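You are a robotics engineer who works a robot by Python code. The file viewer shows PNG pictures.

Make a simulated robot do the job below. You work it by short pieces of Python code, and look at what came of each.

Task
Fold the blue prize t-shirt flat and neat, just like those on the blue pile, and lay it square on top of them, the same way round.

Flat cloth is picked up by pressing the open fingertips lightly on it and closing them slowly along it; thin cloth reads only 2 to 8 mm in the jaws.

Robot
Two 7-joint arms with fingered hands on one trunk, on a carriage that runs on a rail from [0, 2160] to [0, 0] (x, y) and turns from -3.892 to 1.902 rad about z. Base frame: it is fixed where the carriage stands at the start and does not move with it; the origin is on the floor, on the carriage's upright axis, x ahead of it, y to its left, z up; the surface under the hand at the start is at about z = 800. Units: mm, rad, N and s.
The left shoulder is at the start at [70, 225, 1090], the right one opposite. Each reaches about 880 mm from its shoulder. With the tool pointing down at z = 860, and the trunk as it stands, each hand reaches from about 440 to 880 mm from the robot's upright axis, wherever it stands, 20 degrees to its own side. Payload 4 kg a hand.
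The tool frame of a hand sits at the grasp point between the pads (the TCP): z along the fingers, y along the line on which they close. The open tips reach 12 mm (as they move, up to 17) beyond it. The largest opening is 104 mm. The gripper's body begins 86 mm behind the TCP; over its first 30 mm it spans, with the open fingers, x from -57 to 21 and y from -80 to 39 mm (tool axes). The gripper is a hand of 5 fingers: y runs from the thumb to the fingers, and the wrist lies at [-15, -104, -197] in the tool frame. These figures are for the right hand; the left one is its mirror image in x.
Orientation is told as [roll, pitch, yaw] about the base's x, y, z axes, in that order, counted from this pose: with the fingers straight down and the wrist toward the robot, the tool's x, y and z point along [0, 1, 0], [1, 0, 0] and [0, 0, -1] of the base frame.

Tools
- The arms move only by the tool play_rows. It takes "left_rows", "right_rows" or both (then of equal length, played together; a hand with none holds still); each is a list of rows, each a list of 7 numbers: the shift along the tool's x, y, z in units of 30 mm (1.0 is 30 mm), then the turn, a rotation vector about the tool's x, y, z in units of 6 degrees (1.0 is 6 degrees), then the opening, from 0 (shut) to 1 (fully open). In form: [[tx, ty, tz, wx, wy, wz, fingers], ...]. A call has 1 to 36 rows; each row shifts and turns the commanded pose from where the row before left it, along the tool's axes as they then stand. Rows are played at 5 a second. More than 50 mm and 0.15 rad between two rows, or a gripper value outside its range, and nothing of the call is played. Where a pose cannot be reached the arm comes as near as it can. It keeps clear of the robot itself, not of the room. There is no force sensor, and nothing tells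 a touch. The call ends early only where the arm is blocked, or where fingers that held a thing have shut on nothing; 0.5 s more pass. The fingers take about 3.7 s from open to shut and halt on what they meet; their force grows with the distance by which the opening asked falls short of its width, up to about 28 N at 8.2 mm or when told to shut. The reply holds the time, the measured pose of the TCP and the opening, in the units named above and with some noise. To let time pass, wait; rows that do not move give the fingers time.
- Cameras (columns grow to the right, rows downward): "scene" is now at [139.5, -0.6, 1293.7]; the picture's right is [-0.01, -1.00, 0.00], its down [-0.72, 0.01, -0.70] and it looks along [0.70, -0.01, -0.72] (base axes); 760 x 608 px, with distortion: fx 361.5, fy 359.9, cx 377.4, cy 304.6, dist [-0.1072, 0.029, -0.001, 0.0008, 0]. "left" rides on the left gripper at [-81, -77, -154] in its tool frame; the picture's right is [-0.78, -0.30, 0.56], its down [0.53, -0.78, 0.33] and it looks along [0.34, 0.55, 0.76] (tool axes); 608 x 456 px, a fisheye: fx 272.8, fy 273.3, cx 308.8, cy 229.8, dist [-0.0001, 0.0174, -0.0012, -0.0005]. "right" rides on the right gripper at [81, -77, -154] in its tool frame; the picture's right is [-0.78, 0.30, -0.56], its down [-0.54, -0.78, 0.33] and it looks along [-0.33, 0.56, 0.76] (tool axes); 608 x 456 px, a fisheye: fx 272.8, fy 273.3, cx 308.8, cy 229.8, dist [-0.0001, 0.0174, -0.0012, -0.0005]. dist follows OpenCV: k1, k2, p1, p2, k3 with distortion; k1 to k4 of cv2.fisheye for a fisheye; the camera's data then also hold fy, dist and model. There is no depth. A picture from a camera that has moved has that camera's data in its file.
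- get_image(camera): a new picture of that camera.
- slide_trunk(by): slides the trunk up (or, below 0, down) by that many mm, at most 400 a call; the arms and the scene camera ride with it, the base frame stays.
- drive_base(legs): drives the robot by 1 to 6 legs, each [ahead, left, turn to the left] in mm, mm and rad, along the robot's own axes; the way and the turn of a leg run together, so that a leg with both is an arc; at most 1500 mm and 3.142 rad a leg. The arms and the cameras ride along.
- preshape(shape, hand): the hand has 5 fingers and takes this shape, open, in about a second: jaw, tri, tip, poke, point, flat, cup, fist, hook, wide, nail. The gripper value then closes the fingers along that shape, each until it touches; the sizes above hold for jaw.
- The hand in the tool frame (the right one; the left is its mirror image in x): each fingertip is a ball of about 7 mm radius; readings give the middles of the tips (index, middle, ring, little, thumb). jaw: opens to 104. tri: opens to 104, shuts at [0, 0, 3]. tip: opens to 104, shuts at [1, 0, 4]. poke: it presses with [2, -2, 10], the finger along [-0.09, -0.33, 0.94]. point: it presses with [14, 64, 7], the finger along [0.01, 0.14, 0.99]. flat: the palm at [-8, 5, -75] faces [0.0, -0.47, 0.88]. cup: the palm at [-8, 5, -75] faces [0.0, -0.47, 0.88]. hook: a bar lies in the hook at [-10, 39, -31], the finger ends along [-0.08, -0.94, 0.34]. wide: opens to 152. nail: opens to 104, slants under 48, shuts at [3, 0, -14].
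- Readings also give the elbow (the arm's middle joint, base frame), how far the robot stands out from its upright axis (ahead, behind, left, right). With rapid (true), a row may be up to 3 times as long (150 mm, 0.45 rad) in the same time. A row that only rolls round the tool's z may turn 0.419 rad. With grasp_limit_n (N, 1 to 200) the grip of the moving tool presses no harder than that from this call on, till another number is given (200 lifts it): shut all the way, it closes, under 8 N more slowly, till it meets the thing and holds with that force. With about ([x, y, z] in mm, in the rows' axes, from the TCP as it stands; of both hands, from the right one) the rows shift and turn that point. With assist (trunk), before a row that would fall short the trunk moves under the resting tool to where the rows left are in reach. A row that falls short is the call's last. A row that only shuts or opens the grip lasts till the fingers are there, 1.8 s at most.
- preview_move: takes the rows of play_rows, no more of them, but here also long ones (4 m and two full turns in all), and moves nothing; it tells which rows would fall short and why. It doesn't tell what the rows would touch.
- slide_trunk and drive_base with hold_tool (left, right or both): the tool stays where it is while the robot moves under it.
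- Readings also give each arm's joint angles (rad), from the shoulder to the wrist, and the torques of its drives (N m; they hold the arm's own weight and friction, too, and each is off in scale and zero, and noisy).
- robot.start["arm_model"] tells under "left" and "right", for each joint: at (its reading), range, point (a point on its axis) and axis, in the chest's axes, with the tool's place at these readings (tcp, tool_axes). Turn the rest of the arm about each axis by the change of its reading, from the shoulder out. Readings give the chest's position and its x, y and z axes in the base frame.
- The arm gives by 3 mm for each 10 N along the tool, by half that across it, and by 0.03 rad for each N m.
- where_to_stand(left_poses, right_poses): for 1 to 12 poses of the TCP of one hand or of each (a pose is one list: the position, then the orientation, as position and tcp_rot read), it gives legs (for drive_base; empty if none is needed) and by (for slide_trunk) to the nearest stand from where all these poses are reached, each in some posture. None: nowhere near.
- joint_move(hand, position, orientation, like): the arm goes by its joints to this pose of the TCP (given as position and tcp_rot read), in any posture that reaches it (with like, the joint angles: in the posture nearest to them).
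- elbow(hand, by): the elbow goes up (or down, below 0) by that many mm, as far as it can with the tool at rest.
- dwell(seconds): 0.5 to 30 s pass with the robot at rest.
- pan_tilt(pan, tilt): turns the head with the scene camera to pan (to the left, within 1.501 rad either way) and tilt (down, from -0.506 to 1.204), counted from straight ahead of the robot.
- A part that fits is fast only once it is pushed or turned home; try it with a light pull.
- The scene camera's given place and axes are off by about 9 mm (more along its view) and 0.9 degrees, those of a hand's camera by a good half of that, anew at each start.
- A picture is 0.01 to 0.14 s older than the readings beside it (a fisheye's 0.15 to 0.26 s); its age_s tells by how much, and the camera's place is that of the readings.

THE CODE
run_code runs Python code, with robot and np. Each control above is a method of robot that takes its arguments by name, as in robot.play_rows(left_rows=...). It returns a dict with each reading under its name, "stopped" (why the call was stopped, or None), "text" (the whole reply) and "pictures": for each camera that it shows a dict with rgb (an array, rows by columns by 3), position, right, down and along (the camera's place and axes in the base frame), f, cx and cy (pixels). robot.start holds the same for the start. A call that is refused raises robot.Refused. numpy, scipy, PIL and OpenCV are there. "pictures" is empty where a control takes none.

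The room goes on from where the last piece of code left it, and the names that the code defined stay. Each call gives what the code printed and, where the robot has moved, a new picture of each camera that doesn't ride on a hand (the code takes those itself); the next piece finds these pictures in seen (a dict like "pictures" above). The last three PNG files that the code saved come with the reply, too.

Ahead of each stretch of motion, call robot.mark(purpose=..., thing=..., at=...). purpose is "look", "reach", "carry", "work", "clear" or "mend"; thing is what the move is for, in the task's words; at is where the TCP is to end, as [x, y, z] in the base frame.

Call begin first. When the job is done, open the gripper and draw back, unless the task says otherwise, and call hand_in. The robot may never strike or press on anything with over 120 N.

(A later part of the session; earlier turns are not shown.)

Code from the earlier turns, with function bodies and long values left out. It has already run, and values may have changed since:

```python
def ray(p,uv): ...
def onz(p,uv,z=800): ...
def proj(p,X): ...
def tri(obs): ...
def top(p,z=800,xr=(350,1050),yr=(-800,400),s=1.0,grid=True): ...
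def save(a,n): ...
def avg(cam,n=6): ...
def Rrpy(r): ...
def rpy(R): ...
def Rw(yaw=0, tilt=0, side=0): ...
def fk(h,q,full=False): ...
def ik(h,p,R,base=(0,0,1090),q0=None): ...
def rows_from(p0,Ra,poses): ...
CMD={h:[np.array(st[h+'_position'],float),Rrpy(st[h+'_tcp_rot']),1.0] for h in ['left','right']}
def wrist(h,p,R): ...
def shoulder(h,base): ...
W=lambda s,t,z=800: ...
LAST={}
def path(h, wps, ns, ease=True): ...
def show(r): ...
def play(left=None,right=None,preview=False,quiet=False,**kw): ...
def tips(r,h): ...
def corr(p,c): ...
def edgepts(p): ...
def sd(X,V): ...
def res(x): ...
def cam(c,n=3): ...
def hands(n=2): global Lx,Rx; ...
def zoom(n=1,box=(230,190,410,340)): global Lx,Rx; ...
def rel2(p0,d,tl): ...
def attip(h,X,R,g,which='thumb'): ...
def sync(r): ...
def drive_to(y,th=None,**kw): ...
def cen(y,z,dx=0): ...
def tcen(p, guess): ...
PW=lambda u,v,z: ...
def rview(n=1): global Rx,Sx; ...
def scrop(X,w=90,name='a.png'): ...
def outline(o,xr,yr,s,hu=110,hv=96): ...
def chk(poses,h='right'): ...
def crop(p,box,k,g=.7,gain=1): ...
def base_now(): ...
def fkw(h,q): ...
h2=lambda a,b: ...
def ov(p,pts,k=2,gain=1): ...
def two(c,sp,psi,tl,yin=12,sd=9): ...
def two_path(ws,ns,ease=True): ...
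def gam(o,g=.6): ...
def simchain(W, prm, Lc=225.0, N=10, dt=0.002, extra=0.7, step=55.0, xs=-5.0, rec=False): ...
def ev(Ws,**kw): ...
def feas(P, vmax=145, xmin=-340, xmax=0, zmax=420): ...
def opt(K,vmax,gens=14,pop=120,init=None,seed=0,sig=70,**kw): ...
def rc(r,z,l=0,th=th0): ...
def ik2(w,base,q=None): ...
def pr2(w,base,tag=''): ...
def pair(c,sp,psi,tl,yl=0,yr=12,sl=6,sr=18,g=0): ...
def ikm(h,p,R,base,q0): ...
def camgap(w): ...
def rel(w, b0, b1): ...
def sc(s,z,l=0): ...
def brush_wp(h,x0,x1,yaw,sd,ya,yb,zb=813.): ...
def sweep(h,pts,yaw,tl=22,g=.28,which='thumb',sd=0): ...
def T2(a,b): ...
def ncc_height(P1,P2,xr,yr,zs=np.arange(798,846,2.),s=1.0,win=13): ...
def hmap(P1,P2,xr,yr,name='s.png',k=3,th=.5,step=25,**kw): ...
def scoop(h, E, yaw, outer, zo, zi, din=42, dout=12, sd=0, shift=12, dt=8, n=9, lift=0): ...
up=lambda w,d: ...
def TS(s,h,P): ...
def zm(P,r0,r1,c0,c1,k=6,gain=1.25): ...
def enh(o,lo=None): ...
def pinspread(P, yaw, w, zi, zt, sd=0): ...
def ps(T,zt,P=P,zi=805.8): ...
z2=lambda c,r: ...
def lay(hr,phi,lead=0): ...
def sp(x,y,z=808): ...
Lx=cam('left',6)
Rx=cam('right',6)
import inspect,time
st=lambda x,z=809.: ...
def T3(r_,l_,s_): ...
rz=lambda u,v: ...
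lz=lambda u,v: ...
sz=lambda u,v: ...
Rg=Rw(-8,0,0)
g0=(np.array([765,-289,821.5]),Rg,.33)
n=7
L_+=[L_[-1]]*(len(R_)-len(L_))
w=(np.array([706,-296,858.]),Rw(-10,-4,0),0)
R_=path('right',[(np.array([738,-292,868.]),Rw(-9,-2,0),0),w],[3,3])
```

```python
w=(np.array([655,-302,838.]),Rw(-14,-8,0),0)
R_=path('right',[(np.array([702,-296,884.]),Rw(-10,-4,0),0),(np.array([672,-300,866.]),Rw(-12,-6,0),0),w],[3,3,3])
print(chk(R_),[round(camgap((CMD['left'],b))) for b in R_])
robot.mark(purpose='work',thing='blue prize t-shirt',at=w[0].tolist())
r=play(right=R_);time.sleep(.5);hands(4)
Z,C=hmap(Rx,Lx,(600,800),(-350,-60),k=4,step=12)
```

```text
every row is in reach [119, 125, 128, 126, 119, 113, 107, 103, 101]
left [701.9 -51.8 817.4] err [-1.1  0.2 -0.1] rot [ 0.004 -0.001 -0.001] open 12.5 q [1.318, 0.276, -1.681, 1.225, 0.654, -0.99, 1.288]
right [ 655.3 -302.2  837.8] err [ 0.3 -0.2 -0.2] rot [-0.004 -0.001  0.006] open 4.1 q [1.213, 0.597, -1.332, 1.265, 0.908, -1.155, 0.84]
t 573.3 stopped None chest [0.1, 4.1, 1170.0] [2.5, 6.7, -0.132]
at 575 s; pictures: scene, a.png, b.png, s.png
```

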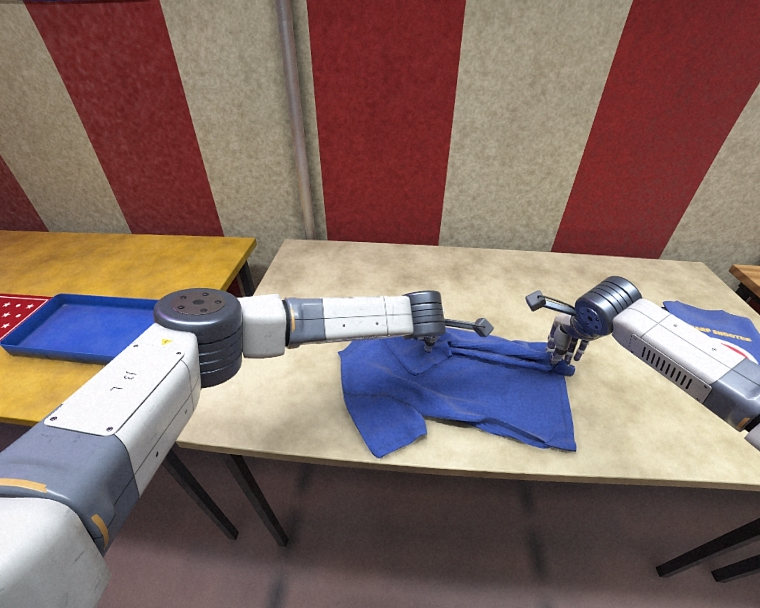

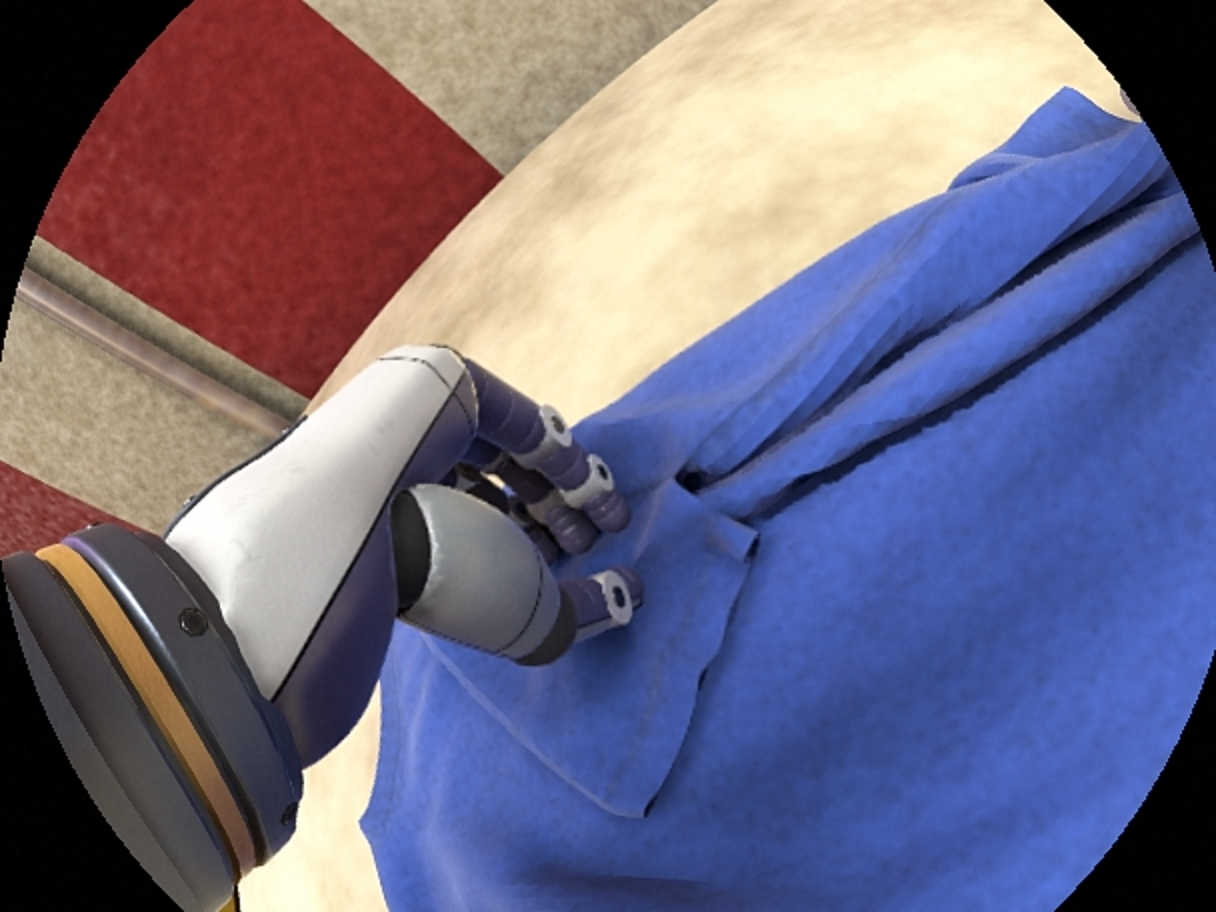

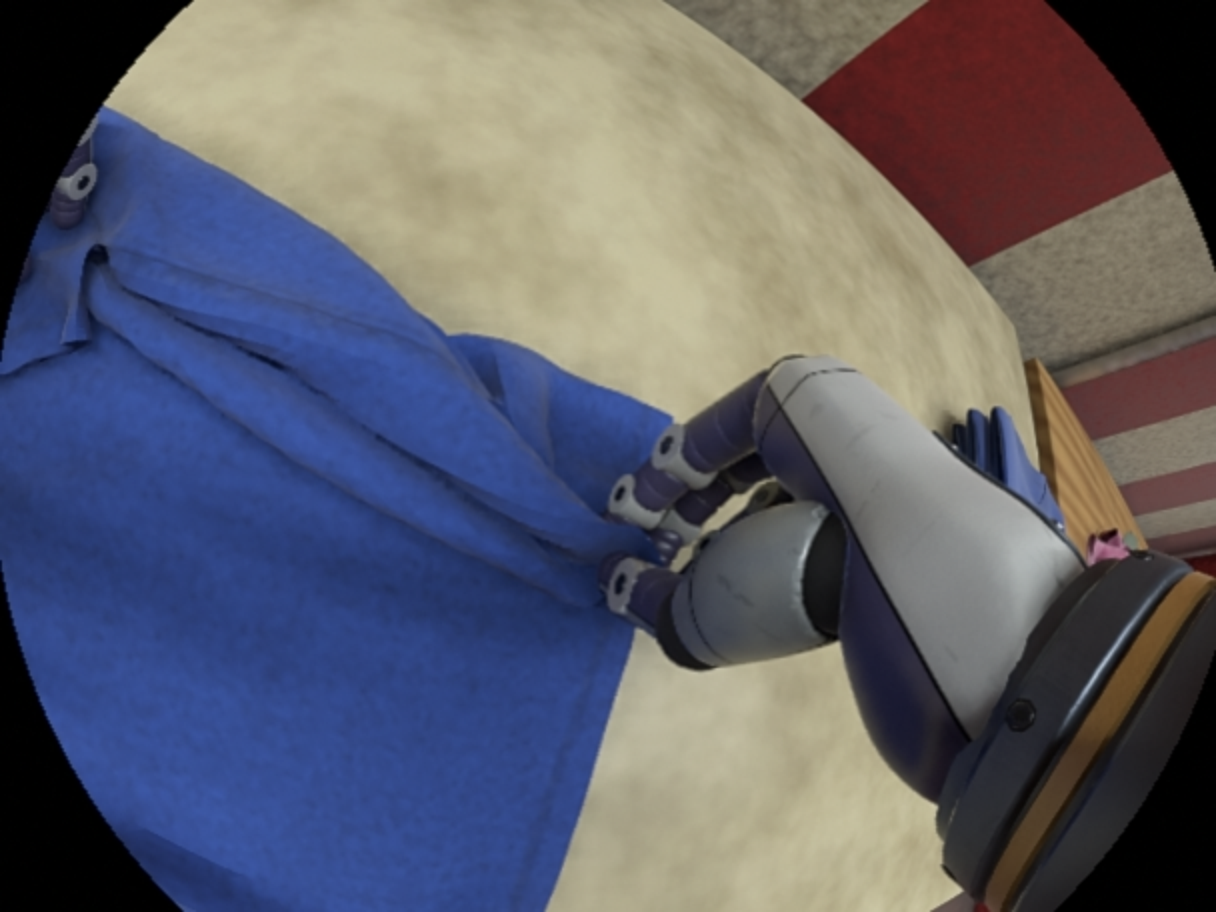

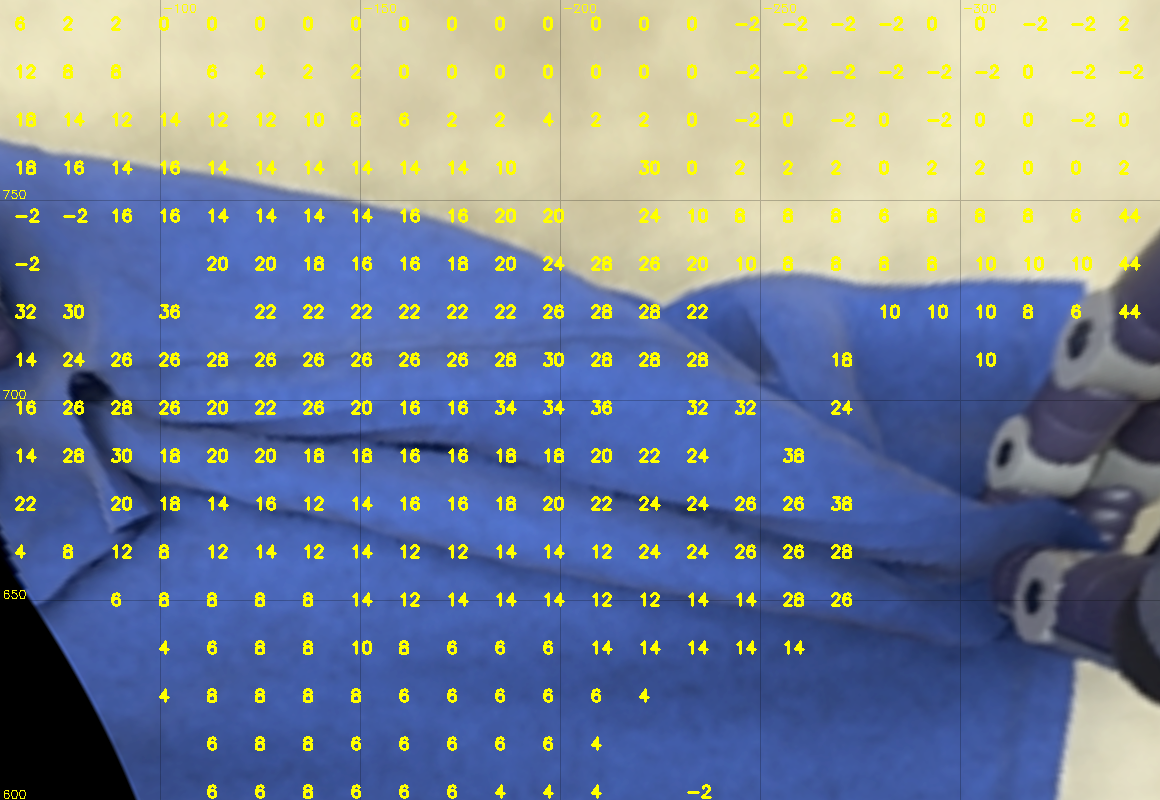

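```python
import linecache
print(Rw.__code__.co_filename,scoop.__code__.co_filename,T3.__code__.co_filename)
ks=[k for k in linecache.cache if k.startswith(Rw.__code__.co_filename[:5])]
print(len(ks),ks[:3],ks[-3:])
```

```text
code4 code125 code208
11 ['code4', 'code40', 'code41'] ['code47', 'code48', 'code49']
at 575 s; pictures: none, as the robot has not moved
```

```python
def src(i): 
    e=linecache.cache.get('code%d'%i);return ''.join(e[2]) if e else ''
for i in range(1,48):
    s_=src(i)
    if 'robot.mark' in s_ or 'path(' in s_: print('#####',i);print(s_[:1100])
```

```text
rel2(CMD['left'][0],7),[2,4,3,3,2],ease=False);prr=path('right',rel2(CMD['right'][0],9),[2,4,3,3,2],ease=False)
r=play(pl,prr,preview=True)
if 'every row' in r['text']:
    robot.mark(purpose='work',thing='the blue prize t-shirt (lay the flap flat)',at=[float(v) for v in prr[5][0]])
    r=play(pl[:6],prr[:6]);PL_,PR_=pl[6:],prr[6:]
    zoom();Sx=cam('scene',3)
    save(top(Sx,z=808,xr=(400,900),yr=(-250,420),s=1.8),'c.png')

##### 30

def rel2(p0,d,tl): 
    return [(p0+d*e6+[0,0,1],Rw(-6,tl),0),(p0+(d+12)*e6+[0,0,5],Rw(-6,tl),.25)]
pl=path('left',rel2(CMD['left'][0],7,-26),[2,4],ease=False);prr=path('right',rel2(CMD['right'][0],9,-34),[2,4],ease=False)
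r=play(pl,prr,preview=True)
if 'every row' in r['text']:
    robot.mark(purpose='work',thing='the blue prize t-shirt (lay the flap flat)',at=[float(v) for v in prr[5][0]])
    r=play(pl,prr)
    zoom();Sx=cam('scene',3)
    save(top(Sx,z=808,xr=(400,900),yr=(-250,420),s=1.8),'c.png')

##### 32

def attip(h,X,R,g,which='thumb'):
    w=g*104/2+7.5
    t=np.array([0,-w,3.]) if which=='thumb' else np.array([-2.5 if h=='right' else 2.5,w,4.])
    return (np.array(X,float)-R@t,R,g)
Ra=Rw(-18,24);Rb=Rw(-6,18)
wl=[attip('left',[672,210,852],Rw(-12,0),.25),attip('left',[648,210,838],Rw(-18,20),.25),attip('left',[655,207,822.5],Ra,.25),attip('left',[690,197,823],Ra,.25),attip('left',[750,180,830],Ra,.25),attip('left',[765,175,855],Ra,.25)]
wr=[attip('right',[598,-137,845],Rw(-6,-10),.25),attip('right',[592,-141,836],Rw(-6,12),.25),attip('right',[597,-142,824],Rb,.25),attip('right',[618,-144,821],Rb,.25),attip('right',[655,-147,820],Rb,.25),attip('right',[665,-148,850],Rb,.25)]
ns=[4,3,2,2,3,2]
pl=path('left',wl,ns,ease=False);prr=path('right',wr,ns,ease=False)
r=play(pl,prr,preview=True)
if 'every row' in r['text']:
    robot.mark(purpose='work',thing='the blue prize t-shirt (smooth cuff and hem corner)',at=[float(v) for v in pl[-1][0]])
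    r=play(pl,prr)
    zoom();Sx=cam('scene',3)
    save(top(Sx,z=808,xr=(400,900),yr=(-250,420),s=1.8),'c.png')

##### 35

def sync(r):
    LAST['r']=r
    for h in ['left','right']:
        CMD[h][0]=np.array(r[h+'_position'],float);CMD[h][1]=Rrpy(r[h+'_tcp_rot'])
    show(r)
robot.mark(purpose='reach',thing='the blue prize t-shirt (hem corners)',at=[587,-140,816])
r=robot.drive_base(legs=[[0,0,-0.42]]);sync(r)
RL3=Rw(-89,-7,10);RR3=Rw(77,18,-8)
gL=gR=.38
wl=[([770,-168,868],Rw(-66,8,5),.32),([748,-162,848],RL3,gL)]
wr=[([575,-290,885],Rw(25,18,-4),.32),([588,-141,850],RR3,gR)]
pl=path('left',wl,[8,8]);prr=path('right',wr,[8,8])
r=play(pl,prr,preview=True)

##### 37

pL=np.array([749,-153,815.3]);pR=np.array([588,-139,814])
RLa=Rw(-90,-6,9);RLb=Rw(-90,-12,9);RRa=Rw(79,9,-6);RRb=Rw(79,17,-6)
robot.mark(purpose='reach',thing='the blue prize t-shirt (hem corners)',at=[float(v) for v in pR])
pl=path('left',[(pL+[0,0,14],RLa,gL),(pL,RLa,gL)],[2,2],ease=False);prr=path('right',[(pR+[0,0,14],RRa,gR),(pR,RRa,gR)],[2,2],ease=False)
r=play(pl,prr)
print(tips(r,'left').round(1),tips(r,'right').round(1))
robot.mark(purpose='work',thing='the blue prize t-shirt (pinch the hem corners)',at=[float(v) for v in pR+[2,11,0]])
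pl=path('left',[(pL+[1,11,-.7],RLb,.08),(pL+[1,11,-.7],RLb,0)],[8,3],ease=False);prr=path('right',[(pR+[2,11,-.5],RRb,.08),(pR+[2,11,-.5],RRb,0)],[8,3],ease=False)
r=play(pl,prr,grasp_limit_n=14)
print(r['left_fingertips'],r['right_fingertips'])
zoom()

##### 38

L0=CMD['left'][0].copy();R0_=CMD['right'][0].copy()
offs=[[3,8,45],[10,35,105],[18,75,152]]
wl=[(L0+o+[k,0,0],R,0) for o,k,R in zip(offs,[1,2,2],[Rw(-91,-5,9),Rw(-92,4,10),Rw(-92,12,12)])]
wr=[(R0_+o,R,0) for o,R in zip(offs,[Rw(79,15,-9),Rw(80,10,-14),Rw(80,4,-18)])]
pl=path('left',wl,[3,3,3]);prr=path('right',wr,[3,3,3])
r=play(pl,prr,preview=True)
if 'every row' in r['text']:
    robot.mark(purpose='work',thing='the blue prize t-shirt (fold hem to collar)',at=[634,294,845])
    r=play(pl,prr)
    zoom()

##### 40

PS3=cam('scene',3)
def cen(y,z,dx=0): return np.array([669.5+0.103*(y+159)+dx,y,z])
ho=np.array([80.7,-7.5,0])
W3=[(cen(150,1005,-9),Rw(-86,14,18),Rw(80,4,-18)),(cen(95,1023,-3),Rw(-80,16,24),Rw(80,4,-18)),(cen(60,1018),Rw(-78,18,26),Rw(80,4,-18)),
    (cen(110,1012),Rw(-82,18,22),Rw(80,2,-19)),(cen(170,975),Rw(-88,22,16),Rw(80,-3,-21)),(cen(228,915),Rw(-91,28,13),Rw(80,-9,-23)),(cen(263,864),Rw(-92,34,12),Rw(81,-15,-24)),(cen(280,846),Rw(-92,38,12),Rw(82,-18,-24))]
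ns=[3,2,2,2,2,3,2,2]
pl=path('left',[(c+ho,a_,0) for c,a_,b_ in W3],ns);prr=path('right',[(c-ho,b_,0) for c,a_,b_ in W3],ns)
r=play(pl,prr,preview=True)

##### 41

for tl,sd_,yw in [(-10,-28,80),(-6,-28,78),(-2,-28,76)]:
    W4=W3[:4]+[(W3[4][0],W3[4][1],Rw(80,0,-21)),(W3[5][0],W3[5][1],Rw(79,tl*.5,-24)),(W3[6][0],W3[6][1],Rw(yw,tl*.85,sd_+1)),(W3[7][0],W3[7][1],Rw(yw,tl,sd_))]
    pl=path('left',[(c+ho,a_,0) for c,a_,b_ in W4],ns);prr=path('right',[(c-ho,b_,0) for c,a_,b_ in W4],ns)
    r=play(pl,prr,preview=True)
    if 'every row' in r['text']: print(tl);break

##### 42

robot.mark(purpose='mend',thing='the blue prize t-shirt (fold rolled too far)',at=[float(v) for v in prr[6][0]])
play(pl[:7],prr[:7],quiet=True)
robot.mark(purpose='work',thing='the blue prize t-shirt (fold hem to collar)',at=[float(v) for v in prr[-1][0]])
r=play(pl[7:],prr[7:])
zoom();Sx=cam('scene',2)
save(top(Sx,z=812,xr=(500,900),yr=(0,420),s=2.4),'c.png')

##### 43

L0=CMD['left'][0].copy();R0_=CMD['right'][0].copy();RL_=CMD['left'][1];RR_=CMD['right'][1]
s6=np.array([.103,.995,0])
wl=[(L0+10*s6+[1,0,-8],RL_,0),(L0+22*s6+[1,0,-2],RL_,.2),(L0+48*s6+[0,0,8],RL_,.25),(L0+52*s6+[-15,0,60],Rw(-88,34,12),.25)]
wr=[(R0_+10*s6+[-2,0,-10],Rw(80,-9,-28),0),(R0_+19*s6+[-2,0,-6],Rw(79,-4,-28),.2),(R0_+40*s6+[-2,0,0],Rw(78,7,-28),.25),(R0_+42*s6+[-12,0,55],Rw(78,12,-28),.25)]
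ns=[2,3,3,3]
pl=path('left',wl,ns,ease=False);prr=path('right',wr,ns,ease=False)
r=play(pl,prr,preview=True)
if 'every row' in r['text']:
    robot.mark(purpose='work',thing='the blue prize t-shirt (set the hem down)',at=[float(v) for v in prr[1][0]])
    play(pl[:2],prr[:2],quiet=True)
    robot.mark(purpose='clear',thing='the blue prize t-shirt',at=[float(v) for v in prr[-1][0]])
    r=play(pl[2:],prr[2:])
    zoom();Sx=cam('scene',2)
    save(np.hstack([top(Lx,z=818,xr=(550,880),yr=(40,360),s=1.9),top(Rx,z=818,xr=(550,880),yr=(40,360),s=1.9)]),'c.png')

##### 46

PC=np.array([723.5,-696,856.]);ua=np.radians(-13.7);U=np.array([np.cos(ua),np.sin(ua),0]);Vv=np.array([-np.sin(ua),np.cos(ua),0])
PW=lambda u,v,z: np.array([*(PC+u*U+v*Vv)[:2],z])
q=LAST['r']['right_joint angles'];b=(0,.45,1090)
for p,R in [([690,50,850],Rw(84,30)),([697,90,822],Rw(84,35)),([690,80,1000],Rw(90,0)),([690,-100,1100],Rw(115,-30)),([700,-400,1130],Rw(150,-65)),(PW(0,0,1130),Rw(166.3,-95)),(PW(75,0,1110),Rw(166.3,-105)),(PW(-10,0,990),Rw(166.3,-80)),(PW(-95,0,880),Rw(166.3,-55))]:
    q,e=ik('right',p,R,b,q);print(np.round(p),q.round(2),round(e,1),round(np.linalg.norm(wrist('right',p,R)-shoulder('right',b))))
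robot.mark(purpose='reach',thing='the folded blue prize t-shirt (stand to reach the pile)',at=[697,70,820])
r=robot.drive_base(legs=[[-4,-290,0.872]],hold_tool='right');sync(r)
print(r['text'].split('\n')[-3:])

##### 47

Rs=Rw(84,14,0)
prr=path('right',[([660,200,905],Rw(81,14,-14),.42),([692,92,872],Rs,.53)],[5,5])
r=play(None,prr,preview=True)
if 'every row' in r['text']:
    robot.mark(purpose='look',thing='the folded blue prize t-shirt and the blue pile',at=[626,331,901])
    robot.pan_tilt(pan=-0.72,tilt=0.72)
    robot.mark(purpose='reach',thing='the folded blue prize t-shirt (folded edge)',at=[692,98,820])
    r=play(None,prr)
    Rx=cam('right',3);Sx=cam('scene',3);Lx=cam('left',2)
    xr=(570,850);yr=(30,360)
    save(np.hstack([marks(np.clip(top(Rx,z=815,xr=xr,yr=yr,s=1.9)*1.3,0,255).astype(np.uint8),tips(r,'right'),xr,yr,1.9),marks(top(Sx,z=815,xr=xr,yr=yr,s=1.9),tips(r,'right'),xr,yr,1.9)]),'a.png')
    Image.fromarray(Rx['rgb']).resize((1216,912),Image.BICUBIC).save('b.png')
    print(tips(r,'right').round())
at 575 s; pictures: none, as the robot has not moved
```

```python
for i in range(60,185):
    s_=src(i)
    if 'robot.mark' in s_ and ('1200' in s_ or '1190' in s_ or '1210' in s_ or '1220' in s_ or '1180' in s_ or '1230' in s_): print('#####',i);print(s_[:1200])
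print(LAST['r']['trunk travel left (down, up)'])
```

```text
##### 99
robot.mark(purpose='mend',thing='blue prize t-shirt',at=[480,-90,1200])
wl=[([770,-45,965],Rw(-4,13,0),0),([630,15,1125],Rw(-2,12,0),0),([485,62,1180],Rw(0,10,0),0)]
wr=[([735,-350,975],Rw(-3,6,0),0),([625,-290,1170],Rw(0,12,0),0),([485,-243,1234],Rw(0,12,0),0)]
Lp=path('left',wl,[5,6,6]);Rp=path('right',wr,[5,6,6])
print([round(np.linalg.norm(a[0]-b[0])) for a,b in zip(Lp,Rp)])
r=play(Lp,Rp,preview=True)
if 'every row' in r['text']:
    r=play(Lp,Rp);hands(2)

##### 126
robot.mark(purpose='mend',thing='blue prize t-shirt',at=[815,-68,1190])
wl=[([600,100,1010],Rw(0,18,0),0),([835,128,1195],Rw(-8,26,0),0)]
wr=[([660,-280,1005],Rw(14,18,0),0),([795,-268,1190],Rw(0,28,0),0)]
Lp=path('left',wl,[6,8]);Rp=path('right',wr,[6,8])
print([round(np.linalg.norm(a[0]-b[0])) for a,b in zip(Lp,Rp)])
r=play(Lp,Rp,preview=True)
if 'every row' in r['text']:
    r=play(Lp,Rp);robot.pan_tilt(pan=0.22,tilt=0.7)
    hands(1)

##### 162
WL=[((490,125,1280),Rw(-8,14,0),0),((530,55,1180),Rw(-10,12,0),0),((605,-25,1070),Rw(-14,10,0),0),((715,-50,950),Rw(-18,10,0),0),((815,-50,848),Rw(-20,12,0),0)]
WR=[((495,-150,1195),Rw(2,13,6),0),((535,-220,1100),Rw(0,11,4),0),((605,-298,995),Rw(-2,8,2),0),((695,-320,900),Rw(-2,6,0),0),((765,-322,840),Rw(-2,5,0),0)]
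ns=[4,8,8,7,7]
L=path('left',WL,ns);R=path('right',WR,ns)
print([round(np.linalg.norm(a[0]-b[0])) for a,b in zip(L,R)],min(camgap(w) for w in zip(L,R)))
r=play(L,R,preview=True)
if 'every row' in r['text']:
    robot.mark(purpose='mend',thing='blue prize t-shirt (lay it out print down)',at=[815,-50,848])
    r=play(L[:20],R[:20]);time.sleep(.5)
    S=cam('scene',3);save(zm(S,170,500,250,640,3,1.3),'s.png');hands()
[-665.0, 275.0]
at 575 s; pictures: none, as the robot has not moved
```

```python
pr=CMD['right'][0].copy();pl=CMD['left'][0].copy()
Rr=[(pr+[0,0,1],CMD['right'][1],.25),(pr+[-4,0,35],Rw(-12,-4,0),.35),(np.array([510,-277,862.]),Rw(-6,2,0),.43)]
Ll=[(pl+[0,0,14],CMD['left'][1],.14),(pl+[-10,8,50],Rw(-8,5,0),.25),(np.array([575,88,868.]),Rw(-8,2,0),.43)]
R_=path('right',Rr,[3,3,6]);L_=path('left',Ll,[2,3,7])
r=play(left=L_,right=R_,preview=True)
if 'every row' in r['text']:
    robot.mark(purpose='mend',thing='blue prize t-shirt (lay it out afresh)',at=Rr[-1][0].tolist())
    r=play(left=L_,right=R_);time.sleep(.5);hands(4);S=cam('scene',4)
    a_=top(Lx,806,(420,700),(-60,190),2.4);b_=top(Rx,806,(420,700),(-340,-90),2.4)
    save(np.hstack([np.clip(a_*1.1,0,255),np.clip(b_*1.5,0,255)]).astype(np.uint8),'s.png')
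```

```text
left_rows 12 max mm 37.6 max rad 0.009
right_rows 12 max mm 35.6 max rad 0.03
every row is in reach
left [574.5  87.7 868. ] err [-0.5 -0.3  0. ] rot [-0.001 -0.005 -0.   ] open 43.8 q [1.389, 0.815, -1.693, 1.983, 0.667, -1.189, 1.386]
right [ 510.2 -277.3  861.7] err [ 0.2 -0.3 -0.3] rot [ 0.002 -0.     0.002] open 43.5 q [1.075, 0.979, -1.342, 2.042, 0.634, -1.192, 1.145]
t 580.3 stopped None chest [0.0, 4.1, 1170.0] [2.4, 6.7, -0.132]
at 580 s; pictures: scene, a.png, b.png, s.png
```

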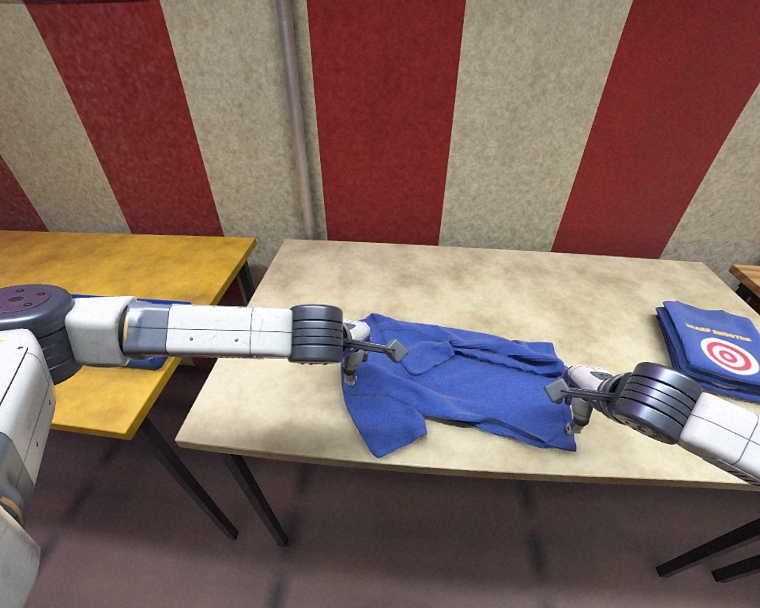

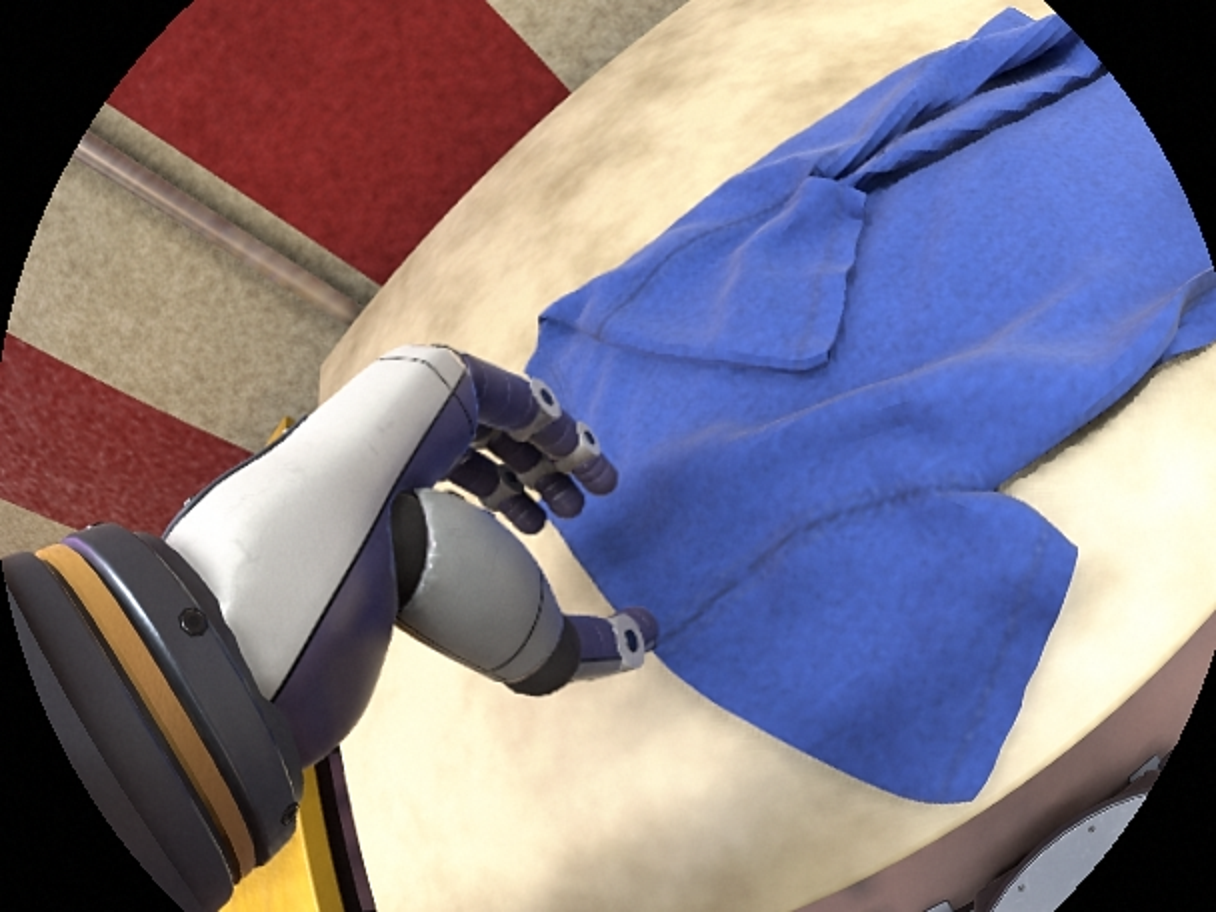

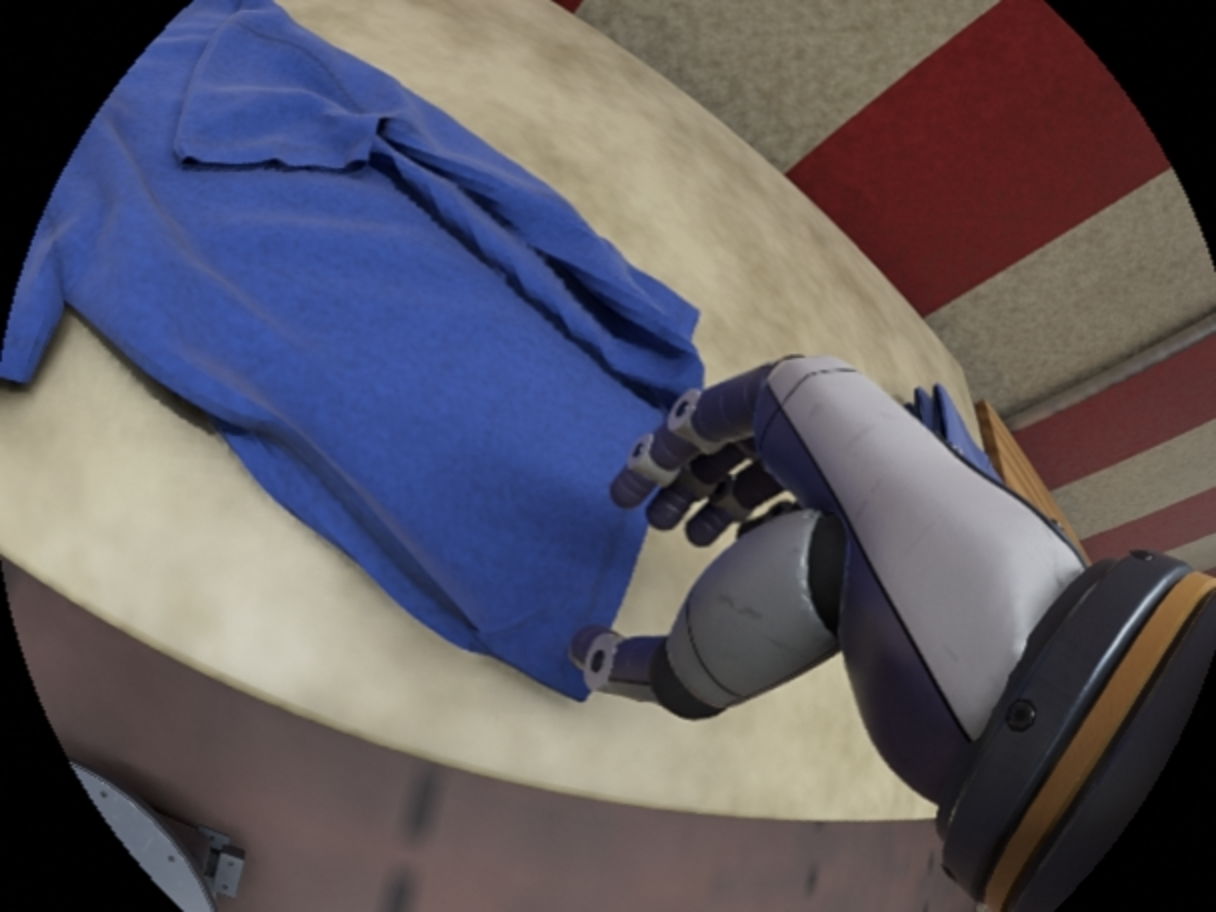

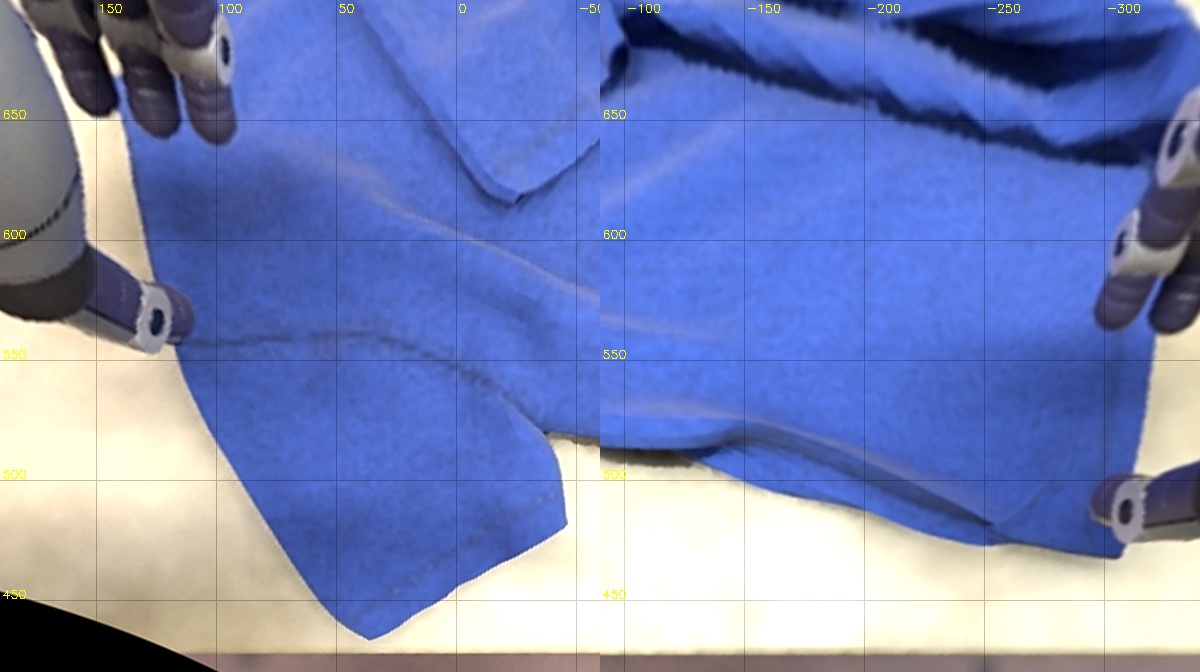

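```python
def toppinch(p,R,g=.43,n=11):
    p=np.array(p,float);return (p,R,g),[(p,R,g*(1-i/n)) for i in range(1,n+1)]+[(p,R,0)]
l0,lc=toppinch((585,98,809.7),Rw(2,2,0));r0,rc_=toppinch((510,-288,809.7),Rw(-8,2,0))
L_=path('left',[up(l0,(0,0,16)),l0],[3,3])+lc;R_=path('right',[up(r0,(0,0,16)),r0],[3,3])+rc_
Lu=[up(L_[-1],(0,0,d)) for d in (6,18,34,45)];Ru=[up(R_[-1],(0,0,d)) for d in (6,18,34,45)]
r=play(left=L_+Lu,right=R_+Ru,preview=True)
if 'every row' in r['text']:
    robot.mark(purpose='mend',thing='blue prize t-shirt (near shoulder and hem)',at=r0[0].tolist())
    r=play(left=L_+Lu,right=R_+Ru,grasp_limit_n=18);time.sleep(.5);hands(3)
```

```text
left_rows 22 max mm 20.5 max rad 0.071
right_rows 22 max mm 17.2 max rad 0.014
every row is in reach
left [584.8  97.9 855.1] err [-0.2 -0.1  0.4] rot [-0.002 -0.     0.002] open 8.7 q [1.351, 0.777, -1.676, 1.934, 0.635, -1.292, 1.52]
right [ 509.5 -287.4  854.6] err [-0.5  0.6 -0.1] rot [0.003 0.004 0.002] open 8.4 q [1.061, 0.991, -1.346, 2.032, 0.62, -1.187, 1.169]
t 586.1 stopped None chest [0.1, 4.1, 1169.8] [2.5, 6.7, -0.132]
at 586 s; pictures: scene, a.png, b.png
```

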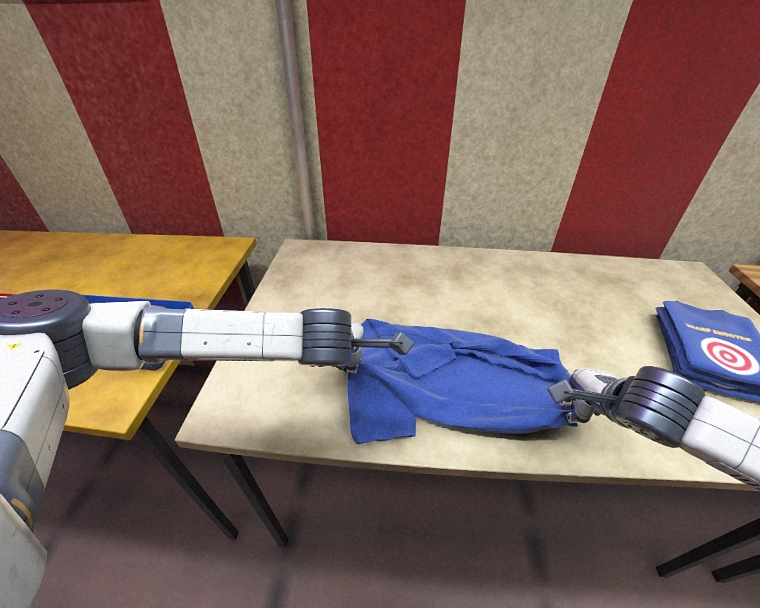

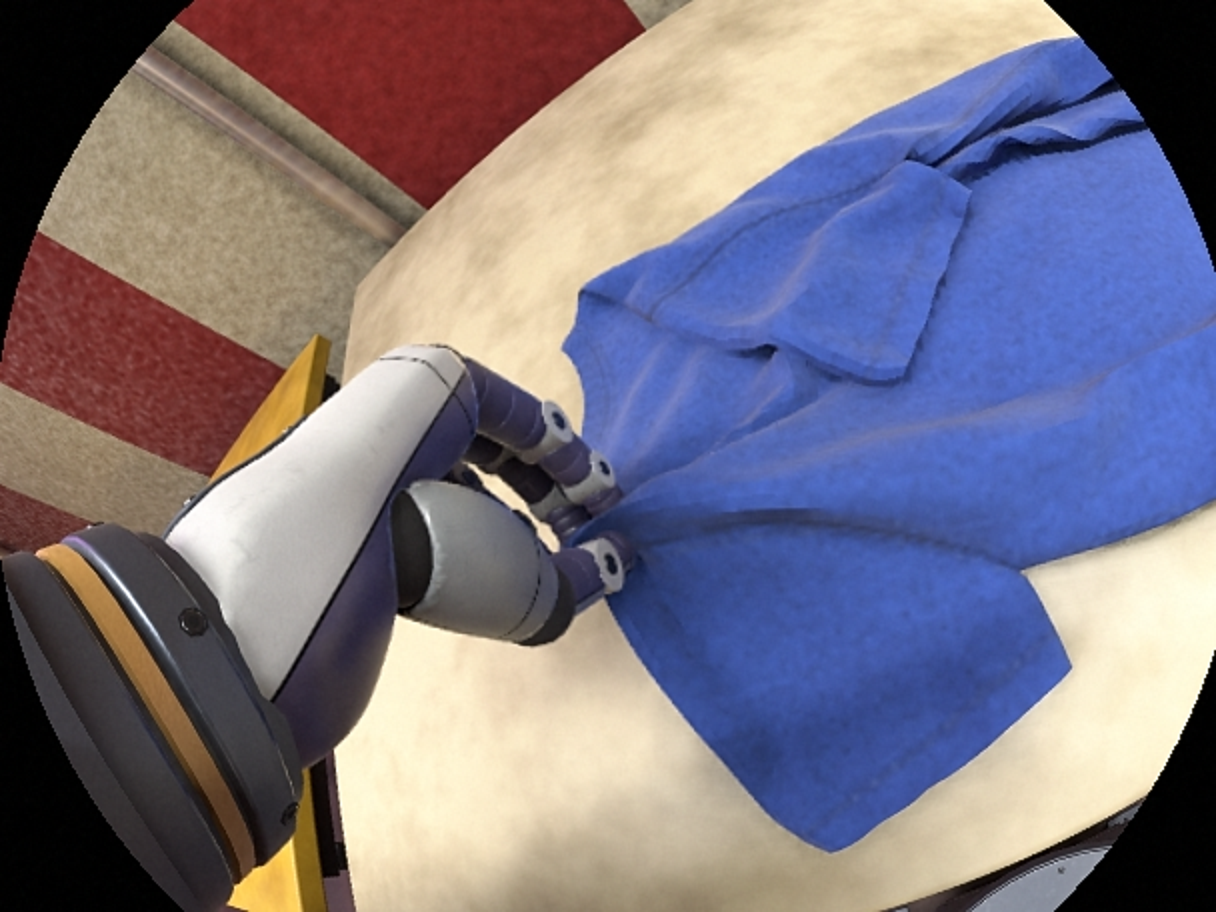

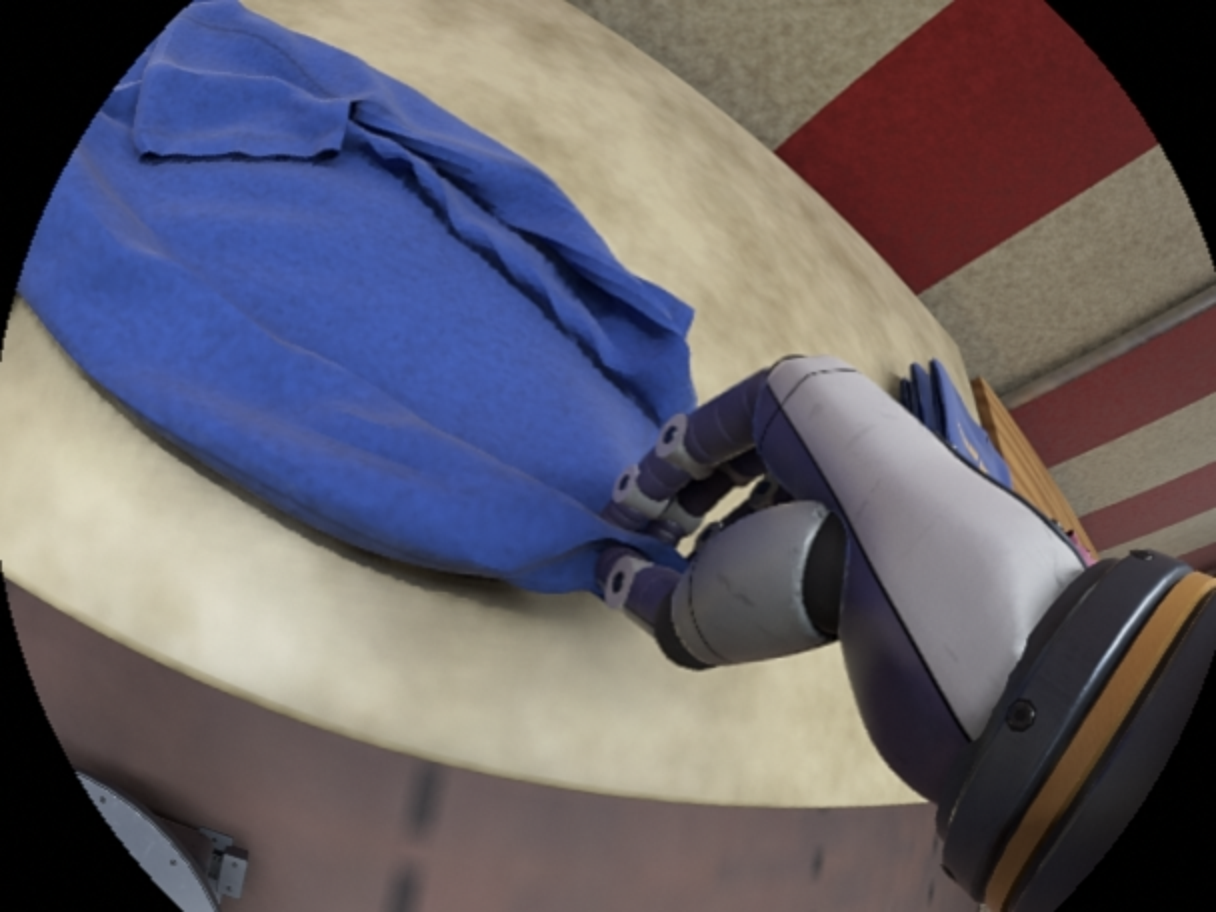

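```python
WL=[((560,103,1010),Rw(0,7,0),0),((470,112,1215),Rw(0,12,0),0)]
WR=[((520,-291,1020),Rw(-4,7,0),0),((470,-285,1235),Rw(0,12,0),0)]
L_=path('left',WL,[6,8]);R_=path('right',WR,[6,8])
print([round(np.linalg.norm(a[0]-b[0])) for a,b in zip(L_,R_)])
r=play(L_,R_,preview=True)
if 'every row' in r['text']:
    robot.mark(purpose='mend',thing='blue prize t-shirt (let it hang straight)',at=[470,-285,1235])
    r=play(L_,R_);time.sleep(1.0);hands(2);S=cam('scene',3);save(zm(S,60,520,200,680,2,1.4),'s.png')
```

```text
[393, 394, 395, 395, 396, 396, 397, 397, 397, 397, 398, 398, 398, 398]
left_rows 14 max mm 32.5 max rad 0.018
right_rows 14 max mm 31.6 max rad 0.021
every row is in reach
left [ 469.7  111.4 1215.4] err [-0.3 -0.6  0.4] rot [0.005 0.005 0.001] open 7.5 q [2.091, 0.85, -1.323, 2.224, 1.375, -1.798, 1.415]
right [ 470.4 -284.7 1235.1] err [0.4 0.3 0.1] rot [ 0.002  0.005 -0.003] open 7.5 q [1.747, 0.977, -0.955, 2.04, 1.325, -1.682, 0.846]
t 589.4 stopped None chest [0.0, 4.1, 1169.7] [2.5, 6.7, -0.132]
at 591 s; pictures: scene, a.png, b.png, s.png
```

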